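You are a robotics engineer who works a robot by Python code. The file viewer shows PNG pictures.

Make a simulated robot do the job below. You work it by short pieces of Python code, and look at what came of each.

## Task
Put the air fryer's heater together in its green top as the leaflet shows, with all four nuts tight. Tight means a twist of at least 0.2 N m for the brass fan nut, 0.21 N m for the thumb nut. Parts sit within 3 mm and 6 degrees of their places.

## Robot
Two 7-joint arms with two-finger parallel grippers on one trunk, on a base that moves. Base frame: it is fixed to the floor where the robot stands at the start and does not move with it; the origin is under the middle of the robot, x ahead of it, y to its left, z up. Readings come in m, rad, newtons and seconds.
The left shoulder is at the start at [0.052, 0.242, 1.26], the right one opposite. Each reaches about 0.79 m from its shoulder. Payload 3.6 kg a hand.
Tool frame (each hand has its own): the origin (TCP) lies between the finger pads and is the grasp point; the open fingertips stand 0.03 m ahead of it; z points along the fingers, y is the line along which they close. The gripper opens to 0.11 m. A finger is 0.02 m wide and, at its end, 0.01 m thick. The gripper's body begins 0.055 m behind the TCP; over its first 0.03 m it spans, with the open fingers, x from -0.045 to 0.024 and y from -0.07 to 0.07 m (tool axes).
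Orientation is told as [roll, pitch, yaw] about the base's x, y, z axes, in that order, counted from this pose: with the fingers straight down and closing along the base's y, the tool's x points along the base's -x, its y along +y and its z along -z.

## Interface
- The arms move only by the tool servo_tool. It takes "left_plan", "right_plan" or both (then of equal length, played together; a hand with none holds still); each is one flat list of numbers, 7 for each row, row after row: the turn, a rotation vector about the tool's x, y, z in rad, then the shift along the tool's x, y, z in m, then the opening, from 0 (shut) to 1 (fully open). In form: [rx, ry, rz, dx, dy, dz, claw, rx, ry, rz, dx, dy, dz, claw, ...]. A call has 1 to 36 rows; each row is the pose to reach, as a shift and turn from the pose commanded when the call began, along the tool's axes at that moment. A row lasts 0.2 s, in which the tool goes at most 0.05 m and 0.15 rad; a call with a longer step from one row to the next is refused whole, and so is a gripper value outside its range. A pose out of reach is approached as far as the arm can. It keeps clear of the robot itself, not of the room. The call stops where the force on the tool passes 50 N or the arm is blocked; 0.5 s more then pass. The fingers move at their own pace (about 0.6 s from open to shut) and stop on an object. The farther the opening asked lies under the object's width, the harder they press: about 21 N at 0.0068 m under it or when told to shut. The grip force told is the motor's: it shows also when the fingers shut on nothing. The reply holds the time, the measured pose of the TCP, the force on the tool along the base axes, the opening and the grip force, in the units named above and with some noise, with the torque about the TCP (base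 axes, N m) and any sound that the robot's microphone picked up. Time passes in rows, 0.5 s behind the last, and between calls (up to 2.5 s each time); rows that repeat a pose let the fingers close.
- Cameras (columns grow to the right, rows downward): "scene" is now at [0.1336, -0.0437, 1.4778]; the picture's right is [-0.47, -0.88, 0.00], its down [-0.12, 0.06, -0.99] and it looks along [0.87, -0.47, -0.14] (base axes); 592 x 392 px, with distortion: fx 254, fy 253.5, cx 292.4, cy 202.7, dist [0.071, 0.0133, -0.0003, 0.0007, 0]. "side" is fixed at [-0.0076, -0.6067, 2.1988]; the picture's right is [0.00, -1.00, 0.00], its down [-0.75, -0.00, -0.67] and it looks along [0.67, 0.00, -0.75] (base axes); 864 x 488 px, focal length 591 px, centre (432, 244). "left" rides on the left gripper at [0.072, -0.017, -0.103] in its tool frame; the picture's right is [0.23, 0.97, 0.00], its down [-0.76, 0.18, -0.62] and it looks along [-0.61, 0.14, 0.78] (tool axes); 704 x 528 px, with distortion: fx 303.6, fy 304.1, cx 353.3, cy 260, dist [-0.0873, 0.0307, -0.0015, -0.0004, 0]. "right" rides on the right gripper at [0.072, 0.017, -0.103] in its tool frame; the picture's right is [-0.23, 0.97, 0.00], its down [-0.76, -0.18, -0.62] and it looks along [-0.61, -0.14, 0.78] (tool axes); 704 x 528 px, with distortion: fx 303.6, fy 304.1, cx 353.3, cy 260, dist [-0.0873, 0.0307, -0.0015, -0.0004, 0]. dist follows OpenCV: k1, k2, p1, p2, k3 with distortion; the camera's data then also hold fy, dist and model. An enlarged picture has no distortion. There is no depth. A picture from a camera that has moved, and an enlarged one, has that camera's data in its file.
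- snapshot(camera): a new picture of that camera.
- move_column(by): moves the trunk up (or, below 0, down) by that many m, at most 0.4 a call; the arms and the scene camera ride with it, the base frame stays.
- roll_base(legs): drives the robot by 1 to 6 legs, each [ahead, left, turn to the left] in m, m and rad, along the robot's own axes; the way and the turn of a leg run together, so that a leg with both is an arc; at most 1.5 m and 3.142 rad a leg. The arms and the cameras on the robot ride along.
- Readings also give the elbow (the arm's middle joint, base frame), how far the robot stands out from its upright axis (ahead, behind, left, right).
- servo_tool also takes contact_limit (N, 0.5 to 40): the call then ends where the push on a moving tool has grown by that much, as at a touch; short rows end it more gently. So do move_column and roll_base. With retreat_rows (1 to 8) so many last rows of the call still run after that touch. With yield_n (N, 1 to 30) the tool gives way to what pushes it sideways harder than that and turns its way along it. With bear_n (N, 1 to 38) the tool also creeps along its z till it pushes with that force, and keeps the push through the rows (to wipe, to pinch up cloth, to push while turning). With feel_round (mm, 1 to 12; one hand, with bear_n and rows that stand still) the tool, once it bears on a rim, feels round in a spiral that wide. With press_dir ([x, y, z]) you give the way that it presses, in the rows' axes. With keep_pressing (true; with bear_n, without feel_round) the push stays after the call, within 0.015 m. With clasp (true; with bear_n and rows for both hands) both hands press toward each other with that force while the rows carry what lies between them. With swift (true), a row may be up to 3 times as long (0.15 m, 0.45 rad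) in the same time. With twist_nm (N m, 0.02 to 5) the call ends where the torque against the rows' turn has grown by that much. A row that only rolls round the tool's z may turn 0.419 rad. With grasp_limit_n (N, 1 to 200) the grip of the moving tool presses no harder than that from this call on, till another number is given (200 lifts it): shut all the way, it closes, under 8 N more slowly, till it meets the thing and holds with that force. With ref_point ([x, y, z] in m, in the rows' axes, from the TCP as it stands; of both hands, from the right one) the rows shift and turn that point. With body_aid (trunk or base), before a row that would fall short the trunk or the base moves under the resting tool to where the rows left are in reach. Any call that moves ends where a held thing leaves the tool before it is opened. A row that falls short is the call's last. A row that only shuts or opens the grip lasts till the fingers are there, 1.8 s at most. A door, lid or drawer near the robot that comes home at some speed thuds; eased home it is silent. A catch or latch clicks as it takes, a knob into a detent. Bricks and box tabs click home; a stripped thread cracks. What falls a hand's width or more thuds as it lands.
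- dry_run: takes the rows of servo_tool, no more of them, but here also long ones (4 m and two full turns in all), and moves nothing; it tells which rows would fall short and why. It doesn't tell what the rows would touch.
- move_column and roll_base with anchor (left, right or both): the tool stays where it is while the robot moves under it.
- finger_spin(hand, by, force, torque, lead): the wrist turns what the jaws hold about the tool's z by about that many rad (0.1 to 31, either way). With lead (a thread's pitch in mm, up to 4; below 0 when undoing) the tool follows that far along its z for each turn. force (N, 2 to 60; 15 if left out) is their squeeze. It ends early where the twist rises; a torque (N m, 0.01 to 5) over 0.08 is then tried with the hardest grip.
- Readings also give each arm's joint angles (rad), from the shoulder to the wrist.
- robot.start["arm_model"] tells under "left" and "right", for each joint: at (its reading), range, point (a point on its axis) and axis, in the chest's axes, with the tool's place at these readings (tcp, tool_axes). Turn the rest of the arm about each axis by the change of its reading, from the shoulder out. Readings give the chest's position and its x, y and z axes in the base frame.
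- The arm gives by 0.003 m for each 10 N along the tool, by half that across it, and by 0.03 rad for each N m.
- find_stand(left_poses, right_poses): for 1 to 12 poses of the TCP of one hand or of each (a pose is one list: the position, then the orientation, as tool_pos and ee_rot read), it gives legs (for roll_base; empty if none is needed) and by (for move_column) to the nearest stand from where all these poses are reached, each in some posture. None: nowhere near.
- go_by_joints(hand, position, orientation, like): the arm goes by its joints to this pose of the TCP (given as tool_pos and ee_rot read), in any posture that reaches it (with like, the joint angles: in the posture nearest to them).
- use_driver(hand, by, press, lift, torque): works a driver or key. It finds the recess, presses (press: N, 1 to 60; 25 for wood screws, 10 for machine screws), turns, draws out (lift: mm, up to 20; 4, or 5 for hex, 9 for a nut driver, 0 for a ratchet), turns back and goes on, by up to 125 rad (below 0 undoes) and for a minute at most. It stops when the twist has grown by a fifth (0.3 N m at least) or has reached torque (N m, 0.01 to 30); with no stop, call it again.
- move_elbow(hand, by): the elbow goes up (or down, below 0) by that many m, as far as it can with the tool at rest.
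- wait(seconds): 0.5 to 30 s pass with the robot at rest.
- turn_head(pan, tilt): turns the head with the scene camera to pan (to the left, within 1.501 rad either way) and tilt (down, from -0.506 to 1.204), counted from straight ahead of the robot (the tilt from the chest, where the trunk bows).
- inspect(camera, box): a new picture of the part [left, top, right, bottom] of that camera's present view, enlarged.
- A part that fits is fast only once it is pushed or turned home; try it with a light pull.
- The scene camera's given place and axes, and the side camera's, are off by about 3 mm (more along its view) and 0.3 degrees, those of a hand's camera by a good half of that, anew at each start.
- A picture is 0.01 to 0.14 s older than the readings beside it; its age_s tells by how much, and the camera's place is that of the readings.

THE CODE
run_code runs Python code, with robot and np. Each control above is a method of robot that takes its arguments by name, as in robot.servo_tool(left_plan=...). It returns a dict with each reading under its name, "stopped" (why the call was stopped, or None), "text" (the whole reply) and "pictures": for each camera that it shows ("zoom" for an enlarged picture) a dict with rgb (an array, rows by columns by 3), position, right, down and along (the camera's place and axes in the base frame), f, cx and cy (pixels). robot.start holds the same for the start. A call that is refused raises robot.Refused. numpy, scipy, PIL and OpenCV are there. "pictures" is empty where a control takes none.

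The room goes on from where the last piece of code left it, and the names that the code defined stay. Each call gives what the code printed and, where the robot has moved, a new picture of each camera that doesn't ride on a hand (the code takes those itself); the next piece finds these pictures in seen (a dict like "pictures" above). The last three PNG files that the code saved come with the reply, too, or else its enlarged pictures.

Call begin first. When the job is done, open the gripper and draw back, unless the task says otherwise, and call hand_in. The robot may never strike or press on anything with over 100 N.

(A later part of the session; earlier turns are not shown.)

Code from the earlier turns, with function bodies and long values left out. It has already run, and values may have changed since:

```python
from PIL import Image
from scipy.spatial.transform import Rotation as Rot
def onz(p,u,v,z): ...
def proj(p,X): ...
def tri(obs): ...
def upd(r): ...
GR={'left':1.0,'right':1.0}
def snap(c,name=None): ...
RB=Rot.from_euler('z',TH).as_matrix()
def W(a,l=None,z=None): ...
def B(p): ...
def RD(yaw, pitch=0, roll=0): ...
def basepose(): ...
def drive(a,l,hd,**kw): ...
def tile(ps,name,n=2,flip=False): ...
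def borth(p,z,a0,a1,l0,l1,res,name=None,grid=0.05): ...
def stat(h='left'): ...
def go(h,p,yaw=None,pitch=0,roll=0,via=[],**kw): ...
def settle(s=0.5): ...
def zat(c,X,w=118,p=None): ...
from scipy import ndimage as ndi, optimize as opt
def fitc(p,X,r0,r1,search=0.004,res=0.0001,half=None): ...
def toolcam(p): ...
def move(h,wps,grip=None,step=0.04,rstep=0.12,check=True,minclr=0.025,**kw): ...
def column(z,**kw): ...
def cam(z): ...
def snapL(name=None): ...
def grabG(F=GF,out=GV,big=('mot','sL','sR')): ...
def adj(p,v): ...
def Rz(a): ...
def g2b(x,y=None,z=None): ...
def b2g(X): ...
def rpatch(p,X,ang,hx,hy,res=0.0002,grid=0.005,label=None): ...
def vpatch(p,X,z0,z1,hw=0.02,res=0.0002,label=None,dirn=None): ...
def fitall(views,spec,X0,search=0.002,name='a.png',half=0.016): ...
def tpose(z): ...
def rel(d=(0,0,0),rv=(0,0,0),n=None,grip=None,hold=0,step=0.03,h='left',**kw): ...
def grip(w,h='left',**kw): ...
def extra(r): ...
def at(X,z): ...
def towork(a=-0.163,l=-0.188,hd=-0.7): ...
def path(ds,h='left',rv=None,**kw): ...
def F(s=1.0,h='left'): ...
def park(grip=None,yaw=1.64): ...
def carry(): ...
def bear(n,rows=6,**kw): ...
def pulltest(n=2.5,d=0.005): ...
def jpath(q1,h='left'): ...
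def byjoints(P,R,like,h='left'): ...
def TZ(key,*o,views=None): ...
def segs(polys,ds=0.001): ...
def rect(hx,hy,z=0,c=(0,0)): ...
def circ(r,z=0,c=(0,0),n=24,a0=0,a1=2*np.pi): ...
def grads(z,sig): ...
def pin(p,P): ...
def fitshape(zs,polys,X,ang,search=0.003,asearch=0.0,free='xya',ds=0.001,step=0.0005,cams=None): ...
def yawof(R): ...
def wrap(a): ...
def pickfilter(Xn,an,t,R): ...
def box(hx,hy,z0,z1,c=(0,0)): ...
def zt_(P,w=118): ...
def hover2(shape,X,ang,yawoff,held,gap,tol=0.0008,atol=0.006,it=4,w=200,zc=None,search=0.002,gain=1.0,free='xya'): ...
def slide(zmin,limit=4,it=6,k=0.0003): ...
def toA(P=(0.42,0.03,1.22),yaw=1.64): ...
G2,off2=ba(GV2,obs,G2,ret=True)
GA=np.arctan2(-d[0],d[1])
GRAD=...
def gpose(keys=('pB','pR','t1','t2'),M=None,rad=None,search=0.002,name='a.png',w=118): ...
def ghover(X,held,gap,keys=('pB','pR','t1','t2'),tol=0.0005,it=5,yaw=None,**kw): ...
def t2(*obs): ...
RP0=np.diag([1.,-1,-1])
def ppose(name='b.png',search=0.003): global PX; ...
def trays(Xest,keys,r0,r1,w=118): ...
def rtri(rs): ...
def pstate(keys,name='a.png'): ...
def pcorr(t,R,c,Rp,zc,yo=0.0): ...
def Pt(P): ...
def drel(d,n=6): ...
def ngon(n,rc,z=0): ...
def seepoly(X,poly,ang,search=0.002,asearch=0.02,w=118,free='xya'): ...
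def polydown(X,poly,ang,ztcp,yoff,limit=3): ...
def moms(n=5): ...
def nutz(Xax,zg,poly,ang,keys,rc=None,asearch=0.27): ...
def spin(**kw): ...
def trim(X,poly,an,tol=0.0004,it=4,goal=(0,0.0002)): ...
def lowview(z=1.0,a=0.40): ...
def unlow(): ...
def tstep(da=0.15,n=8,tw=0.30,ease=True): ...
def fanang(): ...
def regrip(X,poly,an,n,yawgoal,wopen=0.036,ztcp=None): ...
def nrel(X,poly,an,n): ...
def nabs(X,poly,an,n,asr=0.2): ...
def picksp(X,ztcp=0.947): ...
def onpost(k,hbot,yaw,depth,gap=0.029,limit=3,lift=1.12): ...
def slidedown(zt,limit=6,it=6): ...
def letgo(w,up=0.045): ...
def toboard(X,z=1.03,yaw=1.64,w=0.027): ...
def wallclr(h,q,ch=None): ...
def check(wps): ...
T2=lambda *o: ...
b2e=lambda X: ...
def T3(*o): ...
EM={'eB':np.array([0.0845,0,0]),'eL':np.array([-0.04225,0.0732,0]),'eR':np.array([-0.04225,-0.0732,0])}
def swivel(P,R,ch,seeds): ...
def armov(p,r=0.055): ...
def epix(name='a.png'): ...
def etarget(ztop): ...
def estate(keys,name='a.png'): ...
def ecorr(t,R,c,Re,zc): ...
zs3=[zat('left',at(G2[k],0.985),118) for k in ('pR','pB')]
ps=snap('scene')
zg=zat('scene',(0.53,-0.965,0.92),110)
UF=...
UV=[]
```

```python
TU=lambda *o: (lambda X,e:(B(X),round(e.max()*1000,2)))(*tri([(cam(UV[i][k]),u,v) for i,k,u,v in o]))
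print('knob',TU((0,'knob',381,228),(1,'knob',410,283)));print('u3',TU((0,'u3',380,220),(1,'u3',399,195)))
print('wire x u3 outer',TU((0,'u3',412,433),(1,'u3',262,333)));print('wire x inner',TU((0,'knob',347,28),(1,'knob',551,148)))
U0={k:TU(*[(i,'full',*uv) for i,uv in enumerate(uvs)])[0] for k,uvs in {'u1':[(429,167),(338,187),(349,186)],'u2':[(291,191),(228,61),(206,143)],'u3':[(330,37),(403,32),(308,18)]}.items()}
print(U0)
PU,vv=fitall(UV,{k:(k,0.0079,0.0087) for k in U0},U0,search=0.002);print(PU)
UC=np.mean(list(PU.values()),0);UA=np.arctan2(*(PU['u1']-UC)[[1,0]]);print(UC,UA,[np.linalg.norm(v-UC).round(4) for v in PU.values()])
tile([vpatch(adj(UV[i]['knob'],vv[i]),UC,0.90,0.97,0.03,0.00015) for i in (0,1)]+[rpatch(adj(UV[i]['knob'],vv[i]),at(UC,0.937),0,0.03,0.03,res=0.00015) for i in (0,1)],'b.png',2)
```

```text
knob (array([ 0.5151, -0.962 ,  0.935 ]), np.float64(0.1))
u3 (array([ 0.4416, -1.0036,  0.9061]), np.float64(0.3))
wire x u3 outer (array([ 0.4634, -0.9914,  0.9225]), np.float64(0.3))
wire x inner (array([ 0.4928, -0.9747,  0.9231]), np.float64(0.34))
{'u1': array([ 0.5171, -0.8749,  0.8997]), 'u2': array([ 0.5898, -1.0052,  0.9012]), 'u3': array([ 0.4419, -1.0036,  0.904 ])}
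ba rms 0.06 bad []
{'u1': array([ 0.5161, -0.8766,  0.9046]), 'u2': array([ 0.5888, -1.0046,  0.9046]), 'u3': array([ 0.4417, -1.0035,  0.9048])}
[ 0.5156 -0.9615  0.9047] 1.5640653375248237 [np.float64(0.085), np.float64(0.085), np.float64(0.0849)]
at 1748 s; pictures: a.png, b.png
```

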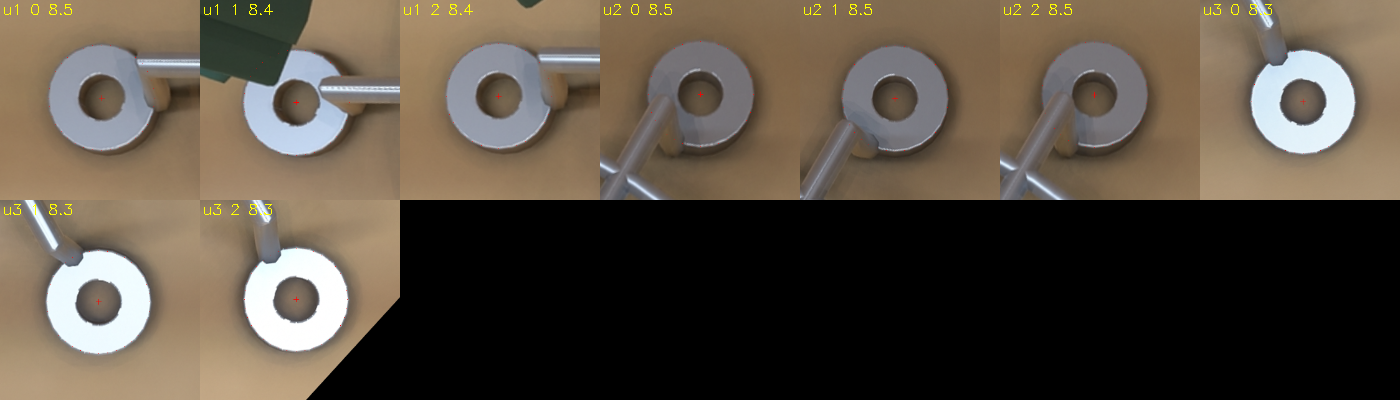

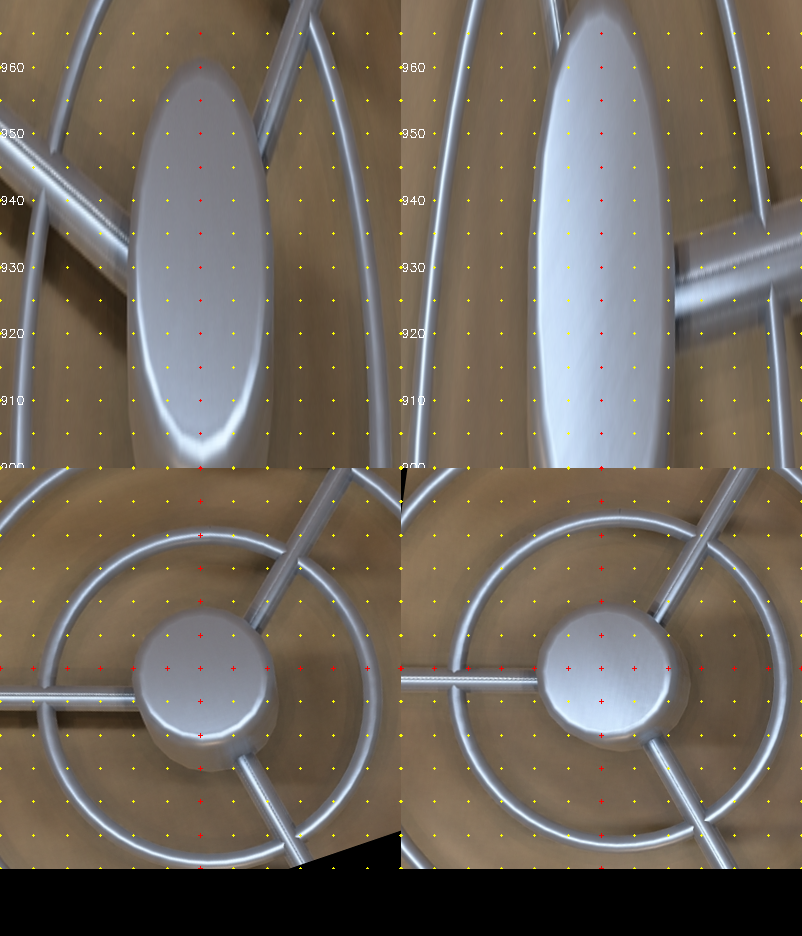

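```python
URAD={k:(0.008,0.0087) for k in PU};YU=1.2
column(1.40,anchor='left')
check([(at(UC,1.02),YU),(at(UC,0.955),YU)])
go('left',at(UC,1.02),YU,grip=0.031/0.11)
for h_ in (0.975,0.9555):
    t,R=gpose(('u2','u3'),M=PU,rad=URAD,search=0.003)
    d=at(UC,h_)-t;rv=np.cross(R[:,2],[0,0,-1.]);rv=rv if np.linalg.norm(rv)>0.004 else rv*0
    d=d-np.cross(rv,R@np.array([0,0,0.025]));drel(d);r=rel(d,rv=rv,n=max(3,int(abs(d[2])/0.007)),contact_limit=3)
t,R=gpose(('u2','u3'),M=PU,rad=URAD,search=0.003);print('knob top in tool',R.T@(at(UC,0.9345)-t)*1000,R[:,2],F(0.6));stat()
tile([snapL(),zt_((0,0,0.022))],'b.png',2)
```

```text
(array([ 0.5156, -0.9615,  0.955 ]), 1.2) every row is in reach [0.697 0.697 0.787 0.866] [1.461 0.02 ] [ 1.01  1.1  -1.7   0.73 -1.53  1.11 -2.  ] elbow [ 0.28 -0.93  1.31] wrist [ 0.52 -0.96  1.15]
gpose res [-0.2 -0.   0.2  0.1] dx [ 0.37  0.22  1.39 -0.06  0.01 -1.61]
gpose res [-0.1  0.   0.1  0.1] dx [-0.35  0.41  1.61 -0.06  0.01 -0.82]
gpose res [-0.1 -0.   0.1  0.1] dx [-0.6  -0.65  0.65 -0.05  0.02 -0.87]
knob top in tool [ 0.0205 -0.2096 19.8924] [ 0.0027 -0.0001 -1.    ] [-0.0451 -0.1121  0.07  ]
left B [ 0.5156 -0.9606  0.9532] rpy [0.    0.001 1.195] F [-0.3 -1.1 -0.7] w 0.0311 gf 0.1 q [ 0.98  1.1  -1.65  0.73 -1.56  1.12 -2.  ] clr [0.779 0.779 0.821 0.931] chz 1.4023
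at 1757 s; pictures: scene, side, a.png, b.png
```

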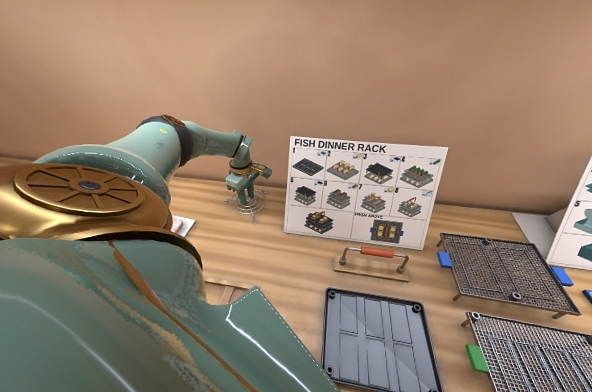

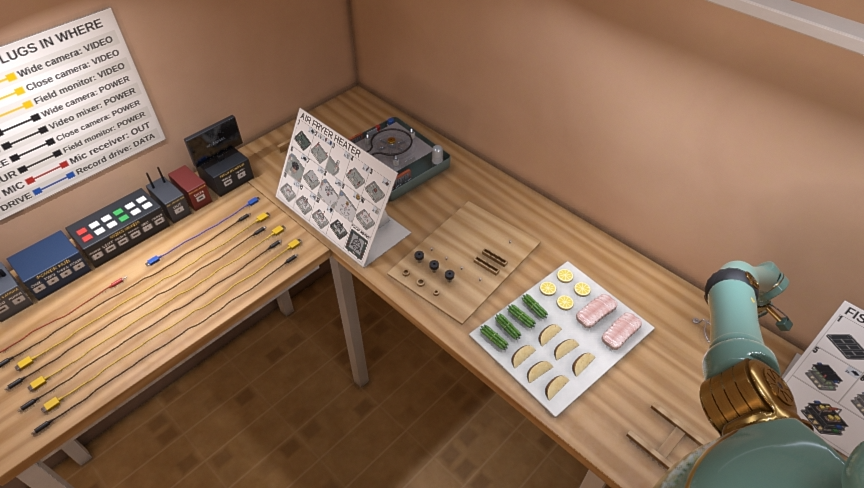

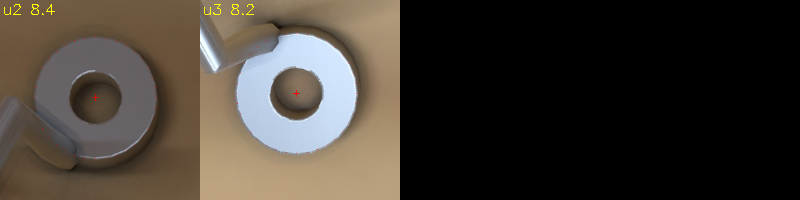

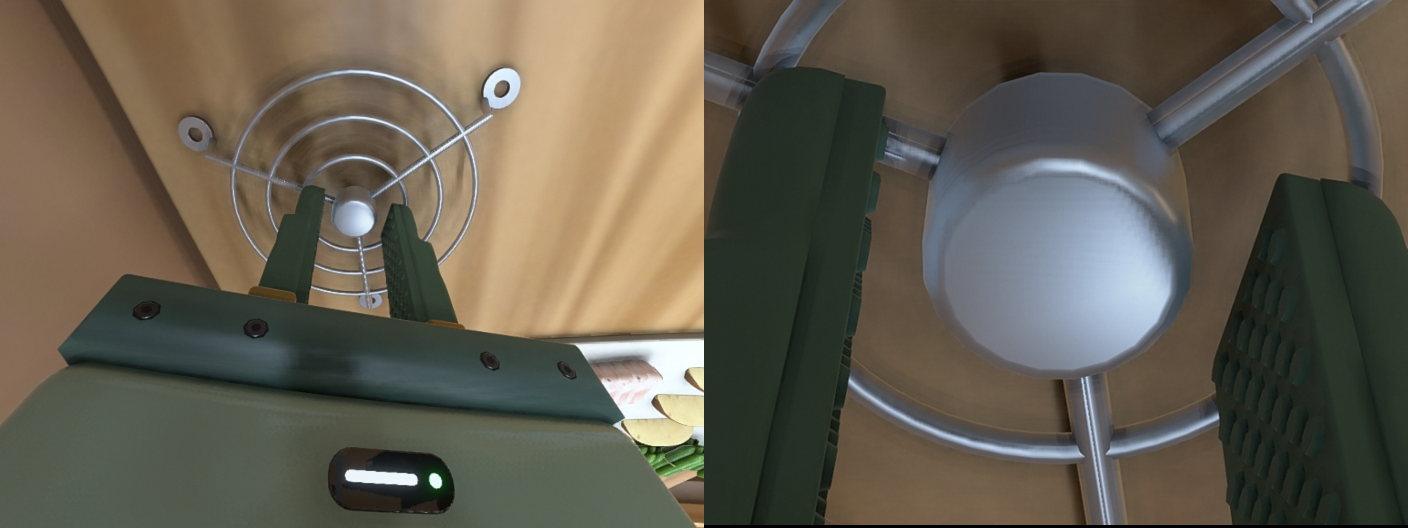

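```python
f0=F();grip(0);settle(0.5);stat()
t,R=gpose(('u2','u3'),M=PU,rad=URAD,search=0.003,name=None)
UAe=UA+2*np.pi/3*2   # eyelet u2 will go on the back post
EO=R.T@(UC-t);ERT=R.T@Rz(UAe);print(EO,Rot.from_matrix(ERT@RP0).as_rotvec(),(UC+Rz(UAe)@EM['eB']-PU['u2'])*1000,(UC+Rz(UAe)@EM['eR']-PU['u3'])*1000)
print(epix())
r=rel((0,0,0.012),n=6,contact_limit=5);print(extra(r)[1:],F()-f0,epix());settle(3);print(epix())
tile([snapL()],'b.png',1)
```

```text
left B [ 0.5159 -0.9607  0.9536] rpy [0.    0.001 1.195] F [ 0.1 -0.1 -0.3] w 0.0203 gf 20.9 q [ 0.98  1.1  -1.65  0.73 -1.56  1.12 -2.  ] clr [0.78  0.78  0.822 0.931] chz 1.4023
gpose res [-0.1  0.   0.1  0. ] dx [-0.39 -0.48  0.61 -0.05 -0.   -0.14]
[-0.      0.0004  0.0497] [-0.0007 -0.0012 -1.4147] [-0.3824  0.2848  0.0564] [ 0.3749  0.1513 -0.0957]
{'eB': array([ 0.45, -0.05,  0.  ]), 'eR': array([-0.29, -0.32,  0.  ])}
[] [ 0.0881 -0.1647 -0.51  ] {'eB': array([ 0.4 , -0.07,  0.  ]), 'eR': array([-0.27, -0.33, -0.  ])}
{'eB': array([ 0.4 , -0.05,  0.  ]), 'eR': array([-0.26, -0.33, -0.  ])}
at 1766 s; pictures: scene, side, a.png, b.png
```

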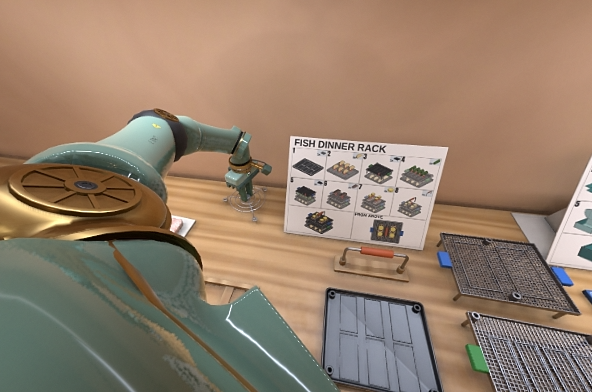

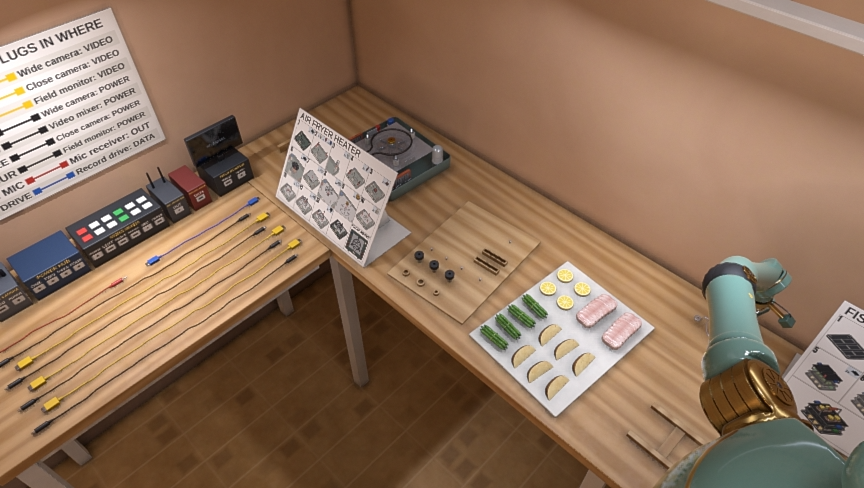

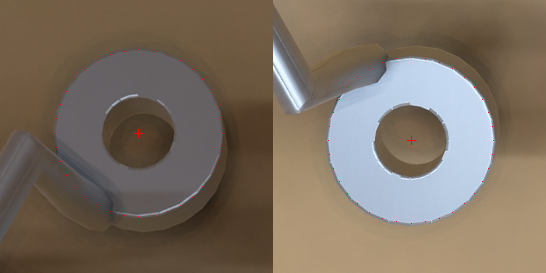

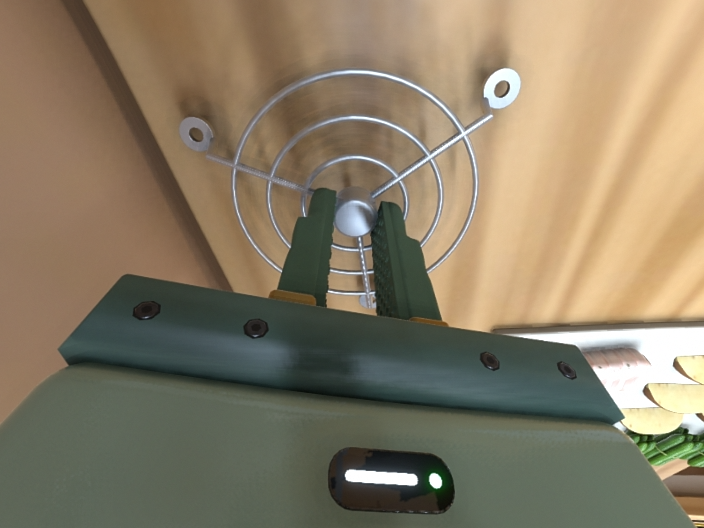

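```python
go('left',(0.35,-0.95,1.10),YU,via=[(W(0.51,-0.96,1.06),None)],step=0.025);column(1.455);stat()
drive(-0.36,-1.21,-0.7)
go('left',(0.21,-1.0,1.14),1.64,step=0.025)
drive(-0.37,-0.62,-0.7);stat()
bp=basepose();go('left',(bp[0]+0.57,bp[1]+0.02,1.14),1.64,step=0.025)
drive(-0.37,-0.37,-0.7);towork();stat();print(epix())
upd(robot.turn_head(pan=0.6,tilt=0.9));
```

```text
left B [ 0.3501 -0.9505  1.1554] rpy [-0.001 -0.002  1.201] F [-0.5  0.8  0. ] w 0.0203 gf 21.8 q [ 0.46  1.88 -1.09  1.98 -1.81  1.05 -1.36] clr [0.714 0.714 0.777 0.891] chz 1.455
drive None [-0.3557 -1.2101 -0.706 ]
drive None [-0.3704 -0.6249 -0.71  ]
left B [ 0.1957 -0.417   1.1404] rpy [-0.002 -0.005  1.63 ] F [ 0.3 -1.1 -1. ] w 0.0203 gf 20.8 q [ 0.46  1.66 -0.93  1.84 -1.99  1.29 -0.92] clr [0.292 0.258 0.227 0.354] chz 1.4541
drive None [-0.3694 -0.3713 -0.706 ]
drive None [-0.1872 -0.2138 -0.7   ]
drive None [-0.1615 -0.1826 -0.697 ]
left B [ 0.4074 -0.159   1.1403] rpy [0.001 0.006 1.655] F [-0.6  0.2 -0.3] w 0.0203 gf 21.0 q [ 0.8   1.08 -0.93  1.71 -2.51  1.86 -0.86] clr [0.14  0.143 0.153 0.238] chz 1.4546
{'eB': array([0.35, 0.03, 0.  ]), 'eR': array([-0.2 , -0.43, -0.  ])}
at 1790 s; pictures: scene, side, a.png
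```

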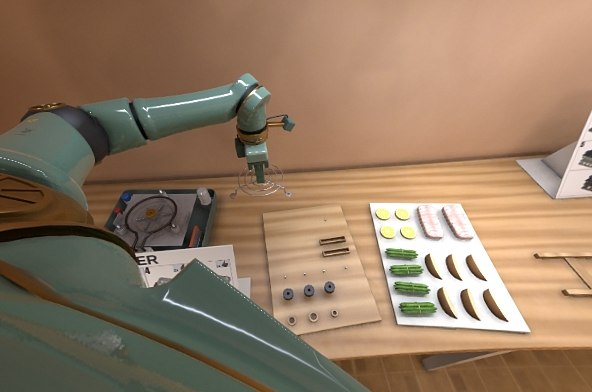

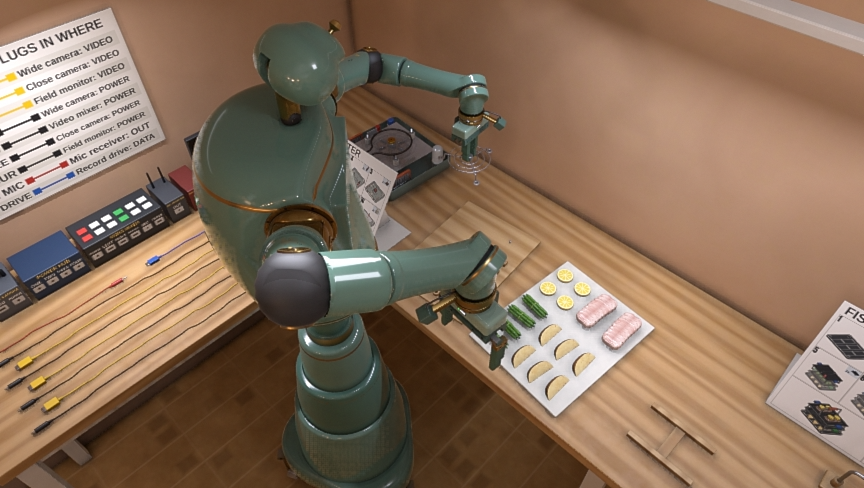

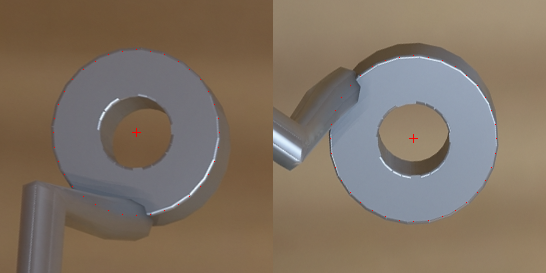

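```python
def erefit():
    global EO,ERT
    obs=[]
    for k in ('eB','eR'):
        P=EO+ERT@EM[k];z=zt_(P);t,R=tpose(z);c,r,v=fitc(cam(z),t+R@P,0.0032,0.004,0.002);c2,r2,v=fitc(cam(z),t+R@P,0.008,0.0087,0.002);print(k,((c-c2)*1000).round(2),r,r2)
        obs.append((k,toolcam(z),proj(cam(z),W(c2))[0]))
    f=lambda x:np.concatenate([pin(tc,(EO+x[:3]+ERT@Rz(x[3])@EM[k])[None])[0]-uv for k,tc,uv in obs])
    s=opt.least_squares(f,np.zeros(4),x_scale=0.001);EO=EO+s.x[:3];ERT=ERT@Rz(s.x[3]);print('refit',s.x*1000,EO)
erefit()
RG=Rz(GA)@ERT.T
move('left',[(W(0.405,0.05,1.13),RB@RG),(W(etarget(1.06)),RB@RG),(W(etarget(1.035)),RB@RG)],step=0.03);stat()
t,R,c,Re=estate(('pB','pR'));tile([snapL()],'b.png',1)
```

```text
eB [-0.    0.02  0.  ] 0.0036412811655466394 0.008300888020629916
eR [-0.01 -0.01  0.  ] 0.0036905866397309505 0.008301791139614685
refit [ 0.3838 -0.0268 -0.7322  0.8369] [0.0004 0.0003 0.049 ]
left B [0.4033 0.1673 1.0838] rpy [-0.003 -0.001  1.644] F [ 0.2 -0.4 -1. ] w 0.0203 gf 20.7 q [ 0.35  1.75 -1.21  1.56 -1.52  0.84 -1.29] clr [0.242 0.174 0.136 0.195] chz 1.4546
gpose res [ 0.   0.1 -0.  -0.1] dx [ 0.37  1.08  0.04  0.02 -0.03  1.06]
{'pB': array([-0.7,  0.2, 33.6]), 'pL': array([-0.4, -0.6, 33.5]), 'pR': array([ 0.1,  0.1, 33.1])}
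at 1793 s; pictures: scene, side, a.png, b.png
```

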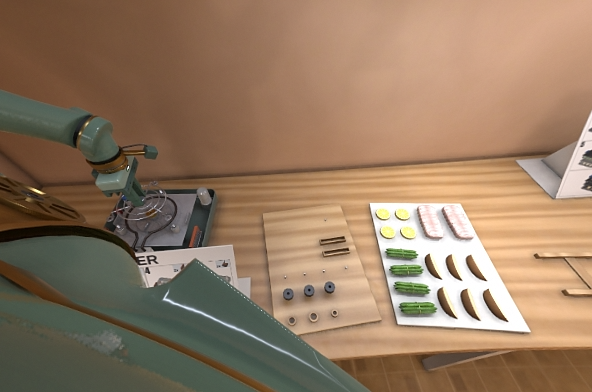

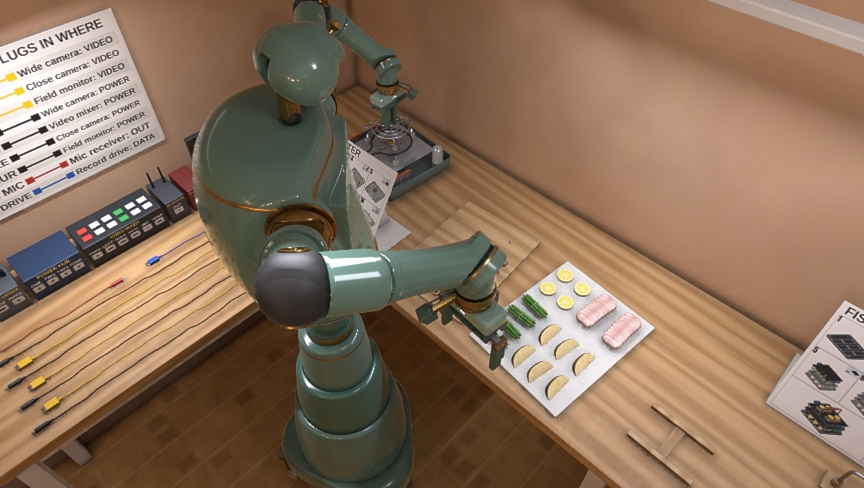

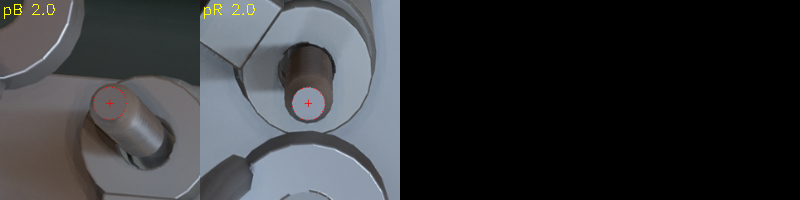

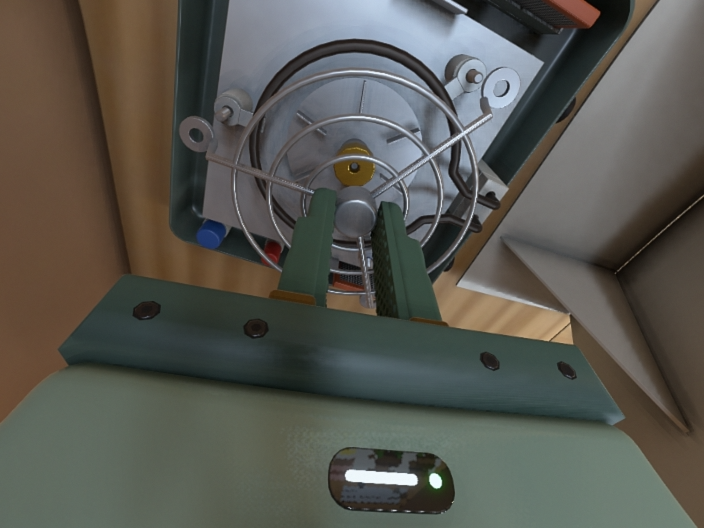

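```python
p=snapL();Xb=B(onz(cam(p),207,237,0.9687));print(b2g(Xb))
o,dv,vb,rb,zb=trays(Xb,('pB','pR'),0.008,0.0115);Xb=o+dv*(0.9687-o[2])/dv[2];print(b2g(Xb),rb)
G2['blue']=Xb;GRAD['blue']=(rb-0.0003,rb+0.0003)
t,R,c,Re=estate(('pB','pR','blue'),None);d,rv=ecorr(t,R,c,Re,1.0085);print(d,rv);drel(d+[0,0,-0.02])
rel(d,rv=rv*0.6,n=5,contact_limit=3)
t,R,c,Re=estate(('blue',));print(F(0.6))
tile([zt_(EO+ERT@EM['eB']),zt_(EO+ERT@EM['eR']),zat('side',g2b(0,0,1.0),110)['rgb'][:,80:784],vb],'b.png',2)
```

```text
[0.0922 0.1167 0.9687]
gpose res [-0.   0.1  0.  -0. ] dx [ 0.29  1.03  0.11  0.01 -0.03  0.82]
[0.0916 0.1203 0.9687] 0.010256617658509883
gpose res [ 0.2  0.3  0.  -0.2 -0.3 -0.2] dx [ 0.24  1.02  0.14  0.01 -0.17  0.53]
{'pB': array([-0.8,  0.2, 33.7]), 'pL': array([-0.4, -0.6, 33.6]), 'pR': array([ 0. ,  0.1, 33.2])}
[ 0.0005  0.0002 -0.0263] [-0.0016  0.0024 -0.0027]
gpose res [0. 0.] dx [-0.45  0.41  0.01  0.01  0.    0.09]
{'pB': array([0.7, 1.5, 6.6]), 'pL': array([1.1, 0.8, 6.7]), 'pR': array([1.5, 1.4, 6.3])}
[-0.1181 -0.2094 -0.46  ]
at 1797 s; pictures: scene, side, a.png, b.png
```

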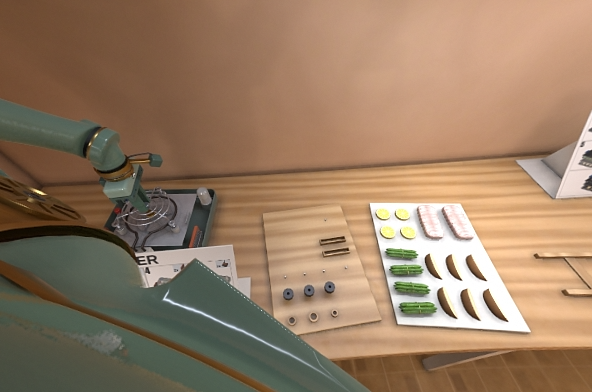

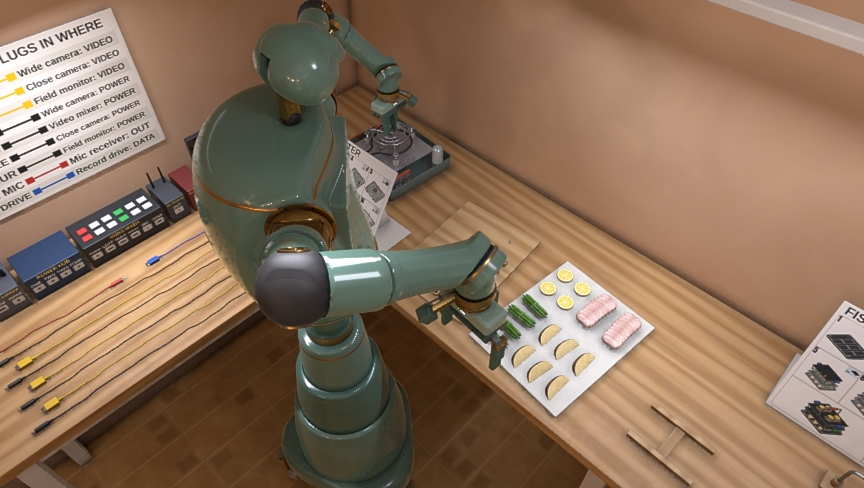

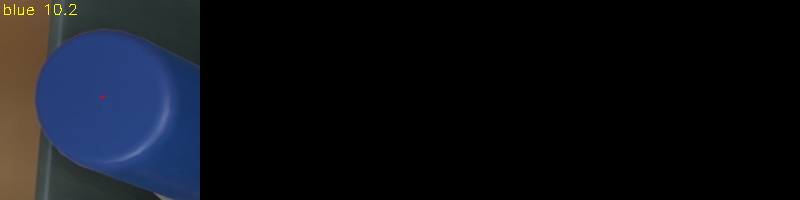

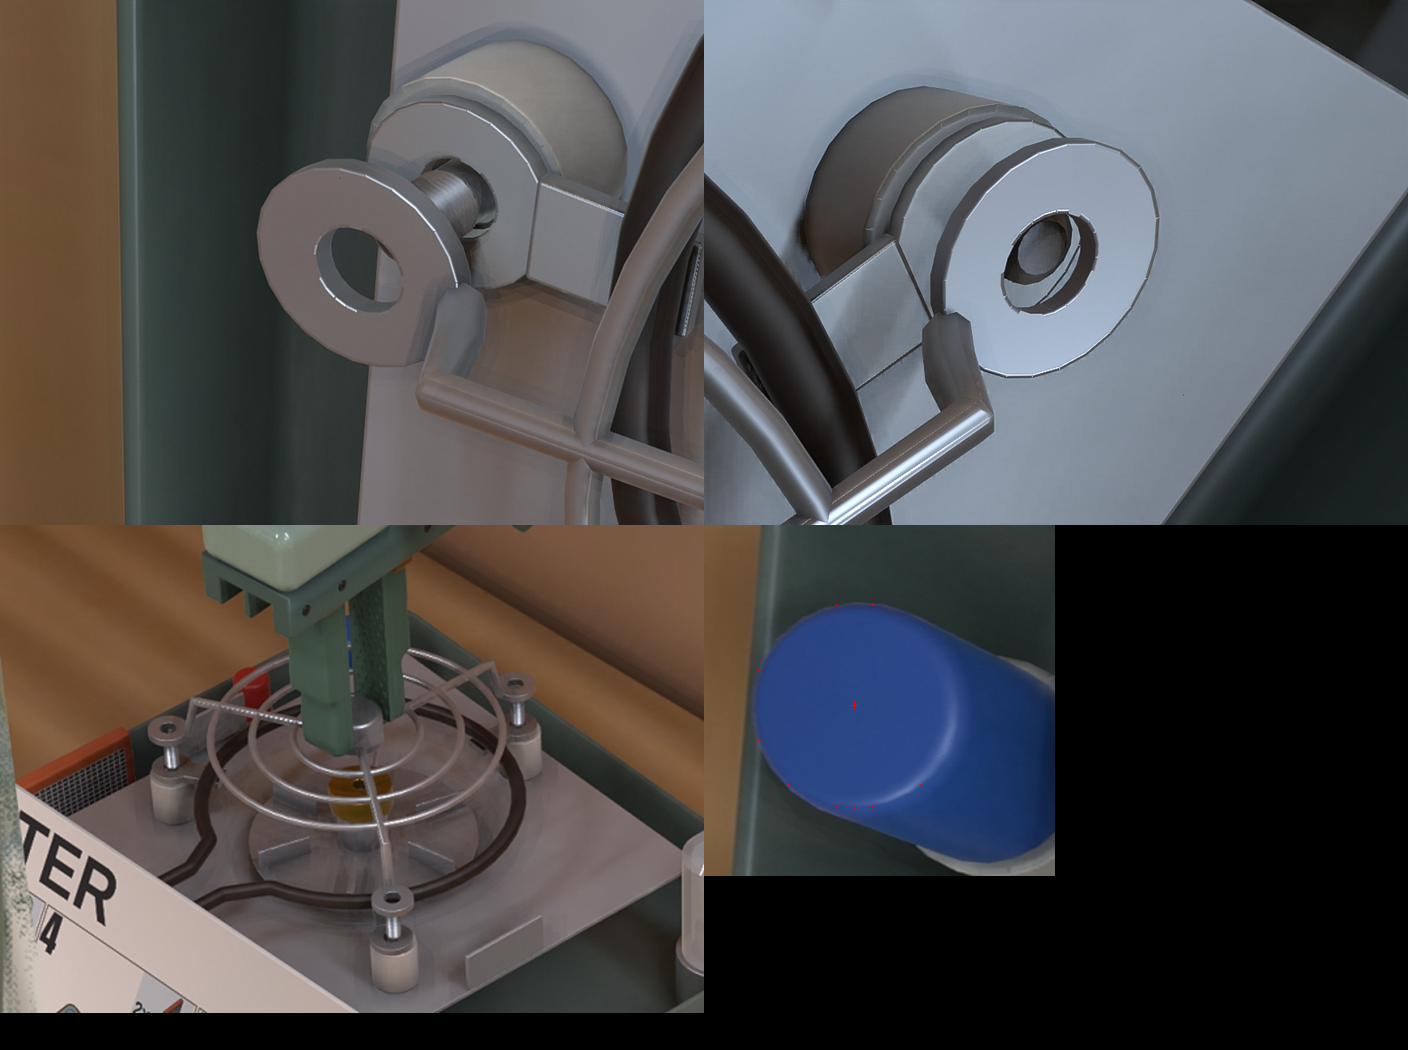

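```python
import inspect as _i
print(GR)
path([(-0.001,-0.0011,0.003),(-0.001,-0.0011,0)])
t,R,c,Re=estate(('blue','pR'));stat()
p=snapL();Image.fromarray(p['rgb']).save('b.png')
```

```text
{'left': 0.0, 'right': 1.0}
gpose res [-0.   0.1  0.  -0.1] dx [-0.28  0.34  0.4   0.15 -0.09  1.4 ]
{'pB': array([0.2, 0.2, 7. ]), 'pL': array([ 0.6, -0.6,  7.1]), 'pR': array([1.1, 0. , 6.6])}
left B [0.4051 0.1683 1.0565] rpy [-0.001 -0.001  1.644] F [ 0.1 -0.2 -0.7] w 0.0203 gf 20.8 q [ 0.33  1.68 -1.22  1.5  -1.53  0.81 -1.28] clr [0.226 0.159 0.131 0.196] chz 1.4538
at 1798 s; pictures: scene, side, a.png, b.png
```

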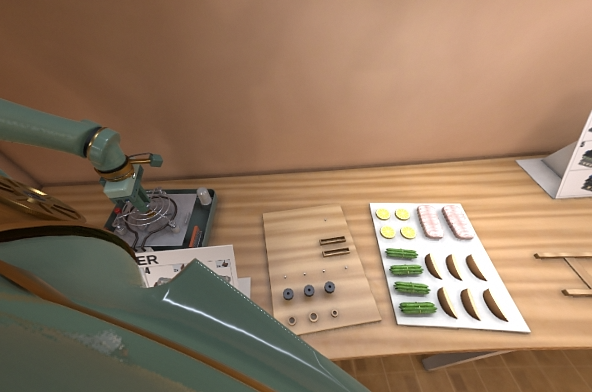

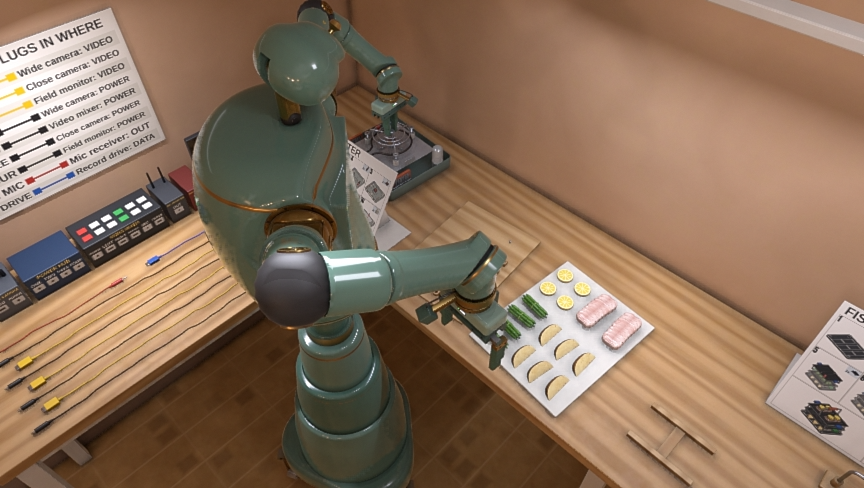

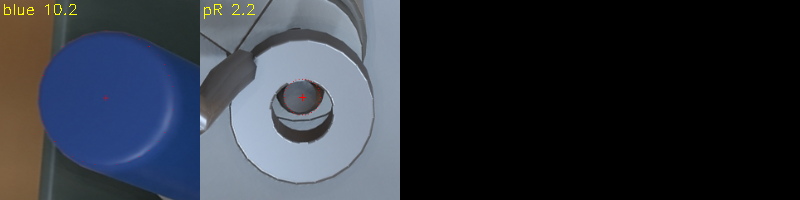

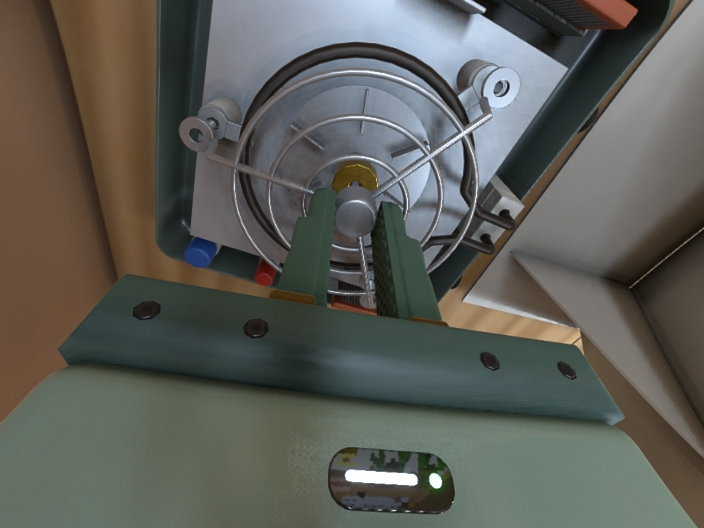

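```python
r=rel((-0.0005,0.0001,-0.003),n=3,contact_limit=3);print(F(0.6))
t,R,c,Re=estate(('blue','pR'));stat()
p=snapL()
zs=[zat('left',G2[k],80,cam(p)) for k in ('pB','pR')];tile(zs,'b.png',2)
```

```text
[ 0.5251  0.3767 -0.85  ]
gpose res [-0.1  0.2  0.  -0. ] dx [ 0.18  0.73  1.01  0.2  -0.14  1.08]
{'pB': array([ 0.2, -0.7,  4. ]), 'pL': array([ 0.6, -1.5,  4. ]), 'pR': array([ 1.1, -0.9,  3.6])}
left B [0.4045 0.1673 1.0528] rpy [-0.001 -0.001  1.644] F [ 0.2  0.8 -0.6] w 0.0203 gf 21.5 q [ 0.33  1.67 -1.22  1.49 -1.54  0.8  -1.28] clr [0.224 0.157 0.13  0.196] chz 1.4538
at 1800 s; pictures: scene, side, a.png, b.png
```

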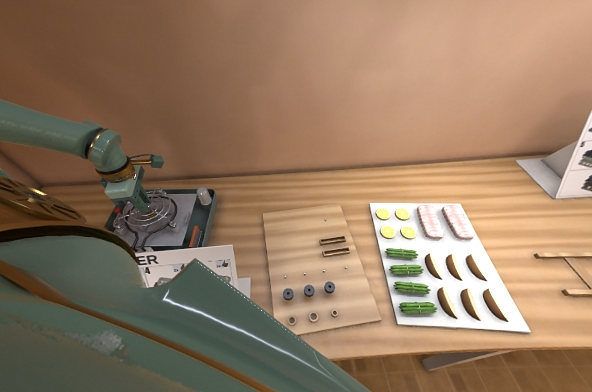

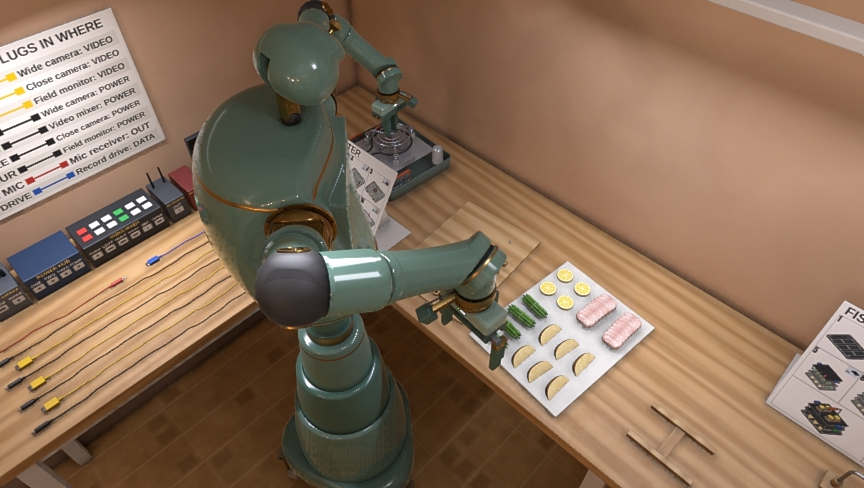

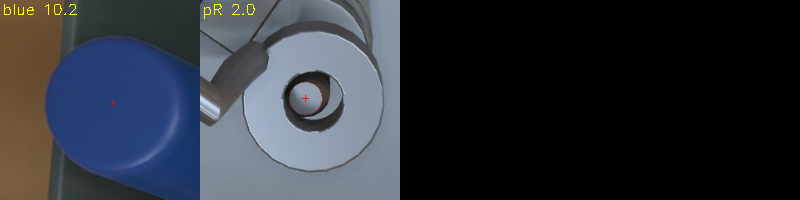

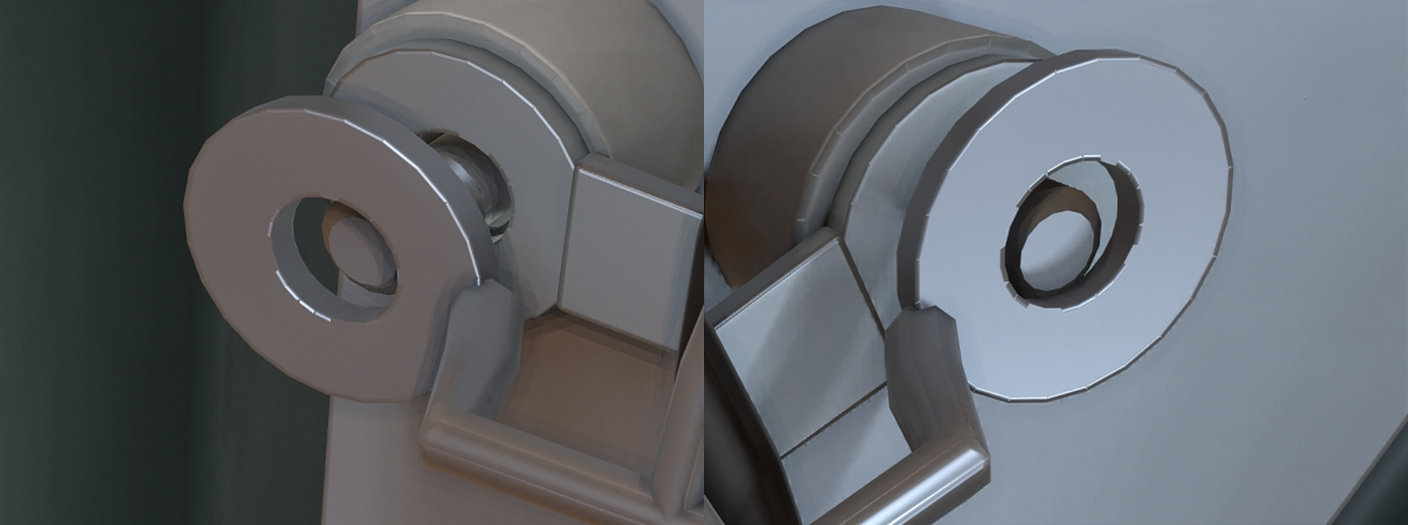

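```python
r=path([(-0.0004,0.0009,0.001),(-0.0004,0.0009,-0.001)],contact_limit=3)
r=rel((0,0,-0.005),n=6,contact_limit=3);print(F(0.6),moms(2))
t,R,c,Re=estate(('blue','pR','pB'));stat()
p=snapL()
zs=[zat('left',G2[k],80,cam(p)) for k in ('pB','pR')];tile(zs,'b.png',2)
```

```text
[ 0.0921  0.0049 -0.63  ] [ 0.0176 -0.0039  0.005 ]
gpose res [-0.6  0.6 -0.2 -0.2  0.6 -0.1] dx [-0.5  -0.3  -0.38  1.39 -0.46  0.49]
{'pB': array([-0.7,  0.1, -1.3]), 'pL': array([-0.3, -0.7, -1.2]), 'pR': array([ 0.1, -0. , -1.9])}
left B [0.4042 0.1687 1.0491] rpy [-0.003 -0.001  1.644] F [ 0.1  0.1 -1. ] w 0.0203 gf 21.4 q [ 0.33  1.66 -1.23  1.48 -1.53  0.79 -1.28] clr [0.221 0.154 0.129 0.196] chz 1.4538
at 1805 s; pictures: scene, side, a.png, b.png
```

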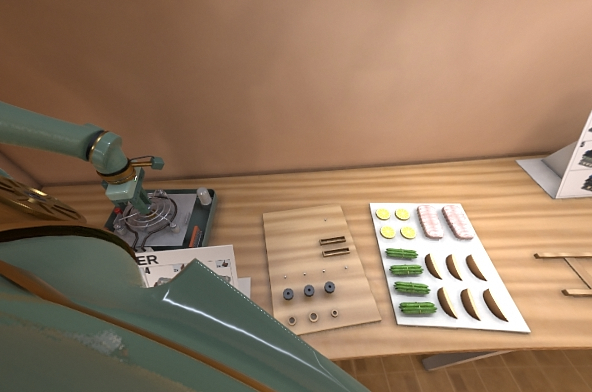

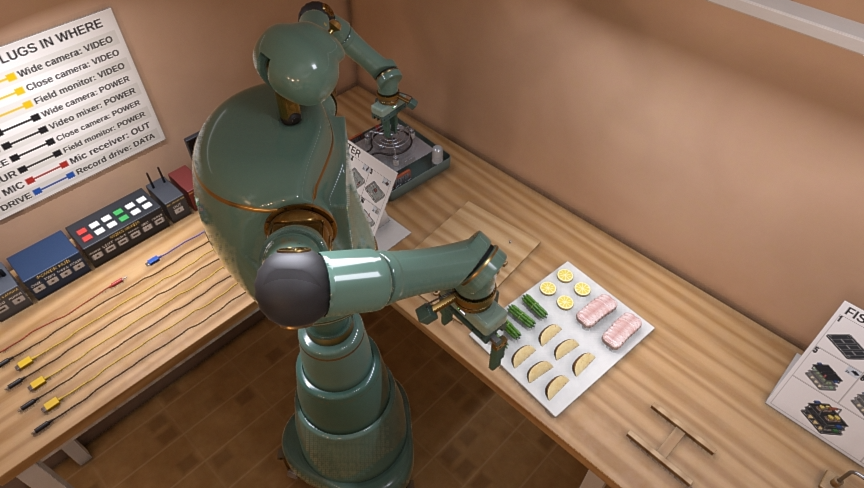

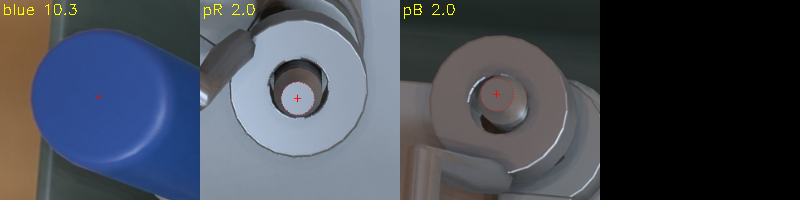

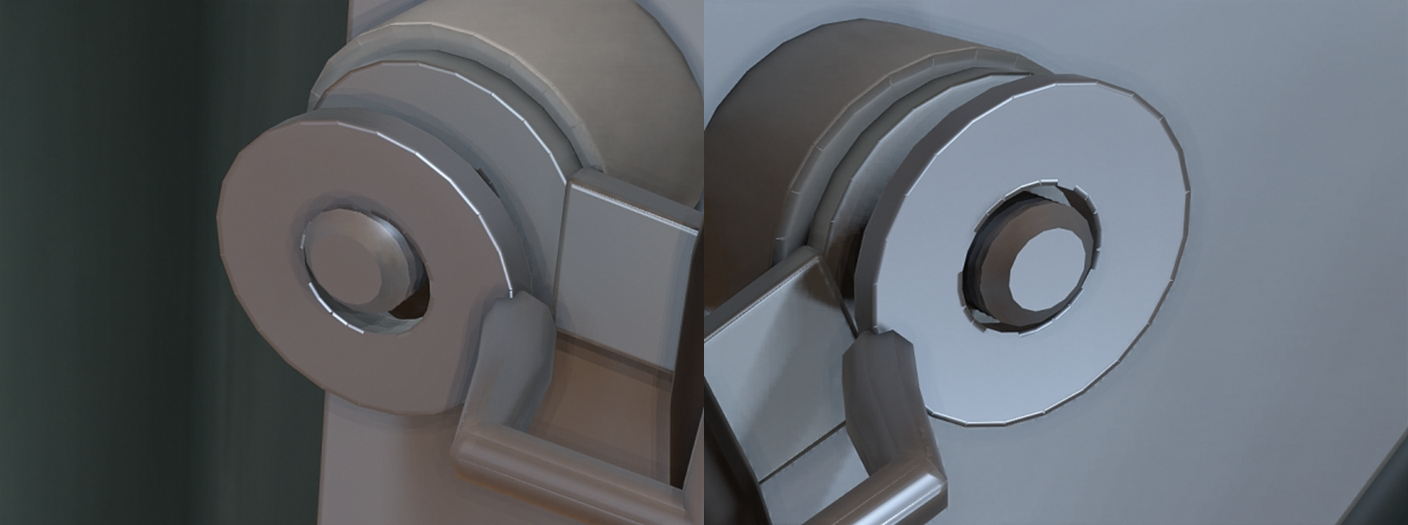

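```python
t=slidedown(1.0406,limit=4);print(moms(2))
t,R,c,Re=estate(('blue','pR','pB'));stat()
p=snapL()
zs=[zat('left',G2[k],80,cam(p)) for k in ('pB','pR')];tile(zs,'b.png',2);print(epix('c.png'))
```

```text
STOPPED: stopped in row 7 (left hand): the force on the tool changed by as much as was asked; the commanded pose now li
slide z 1.0418 (goal 1.0406) [-0.9  0.3  0.7]
[0.0003 0.0141 0.    ]
gpose res [-0.4  0.6 -0.2 -0.1  0.4 -0.2] dx [-0.05 -0.11 -0.37  1.14 -0.36  0.46]
{'pB': array([ 0.1,  0.3, -8.6]), 'pL': array([ 0.6, -0.4, -8.6]), 'pR': array([ 0.9,  0.3, -9.3])}
left B [0.4044 0.1688 1.0422] rpy [-0.003 -0.001  1.644] F [-1.   0.2  0.5] w 0.0203 gf 21.6 q [ 0.32  1.64 -1.23  1.46 -1.53  0.79 -1.28] clr [0.216 0.15  0.128 0.197] chz 1.4538
{'eB': array([-0.08,  0.12, -0.  ]), 'eR': array([-0.08, -0.24,  0.  ])}
at 1809 s; pictures: scene, side, a.png, b.png, c.png
```

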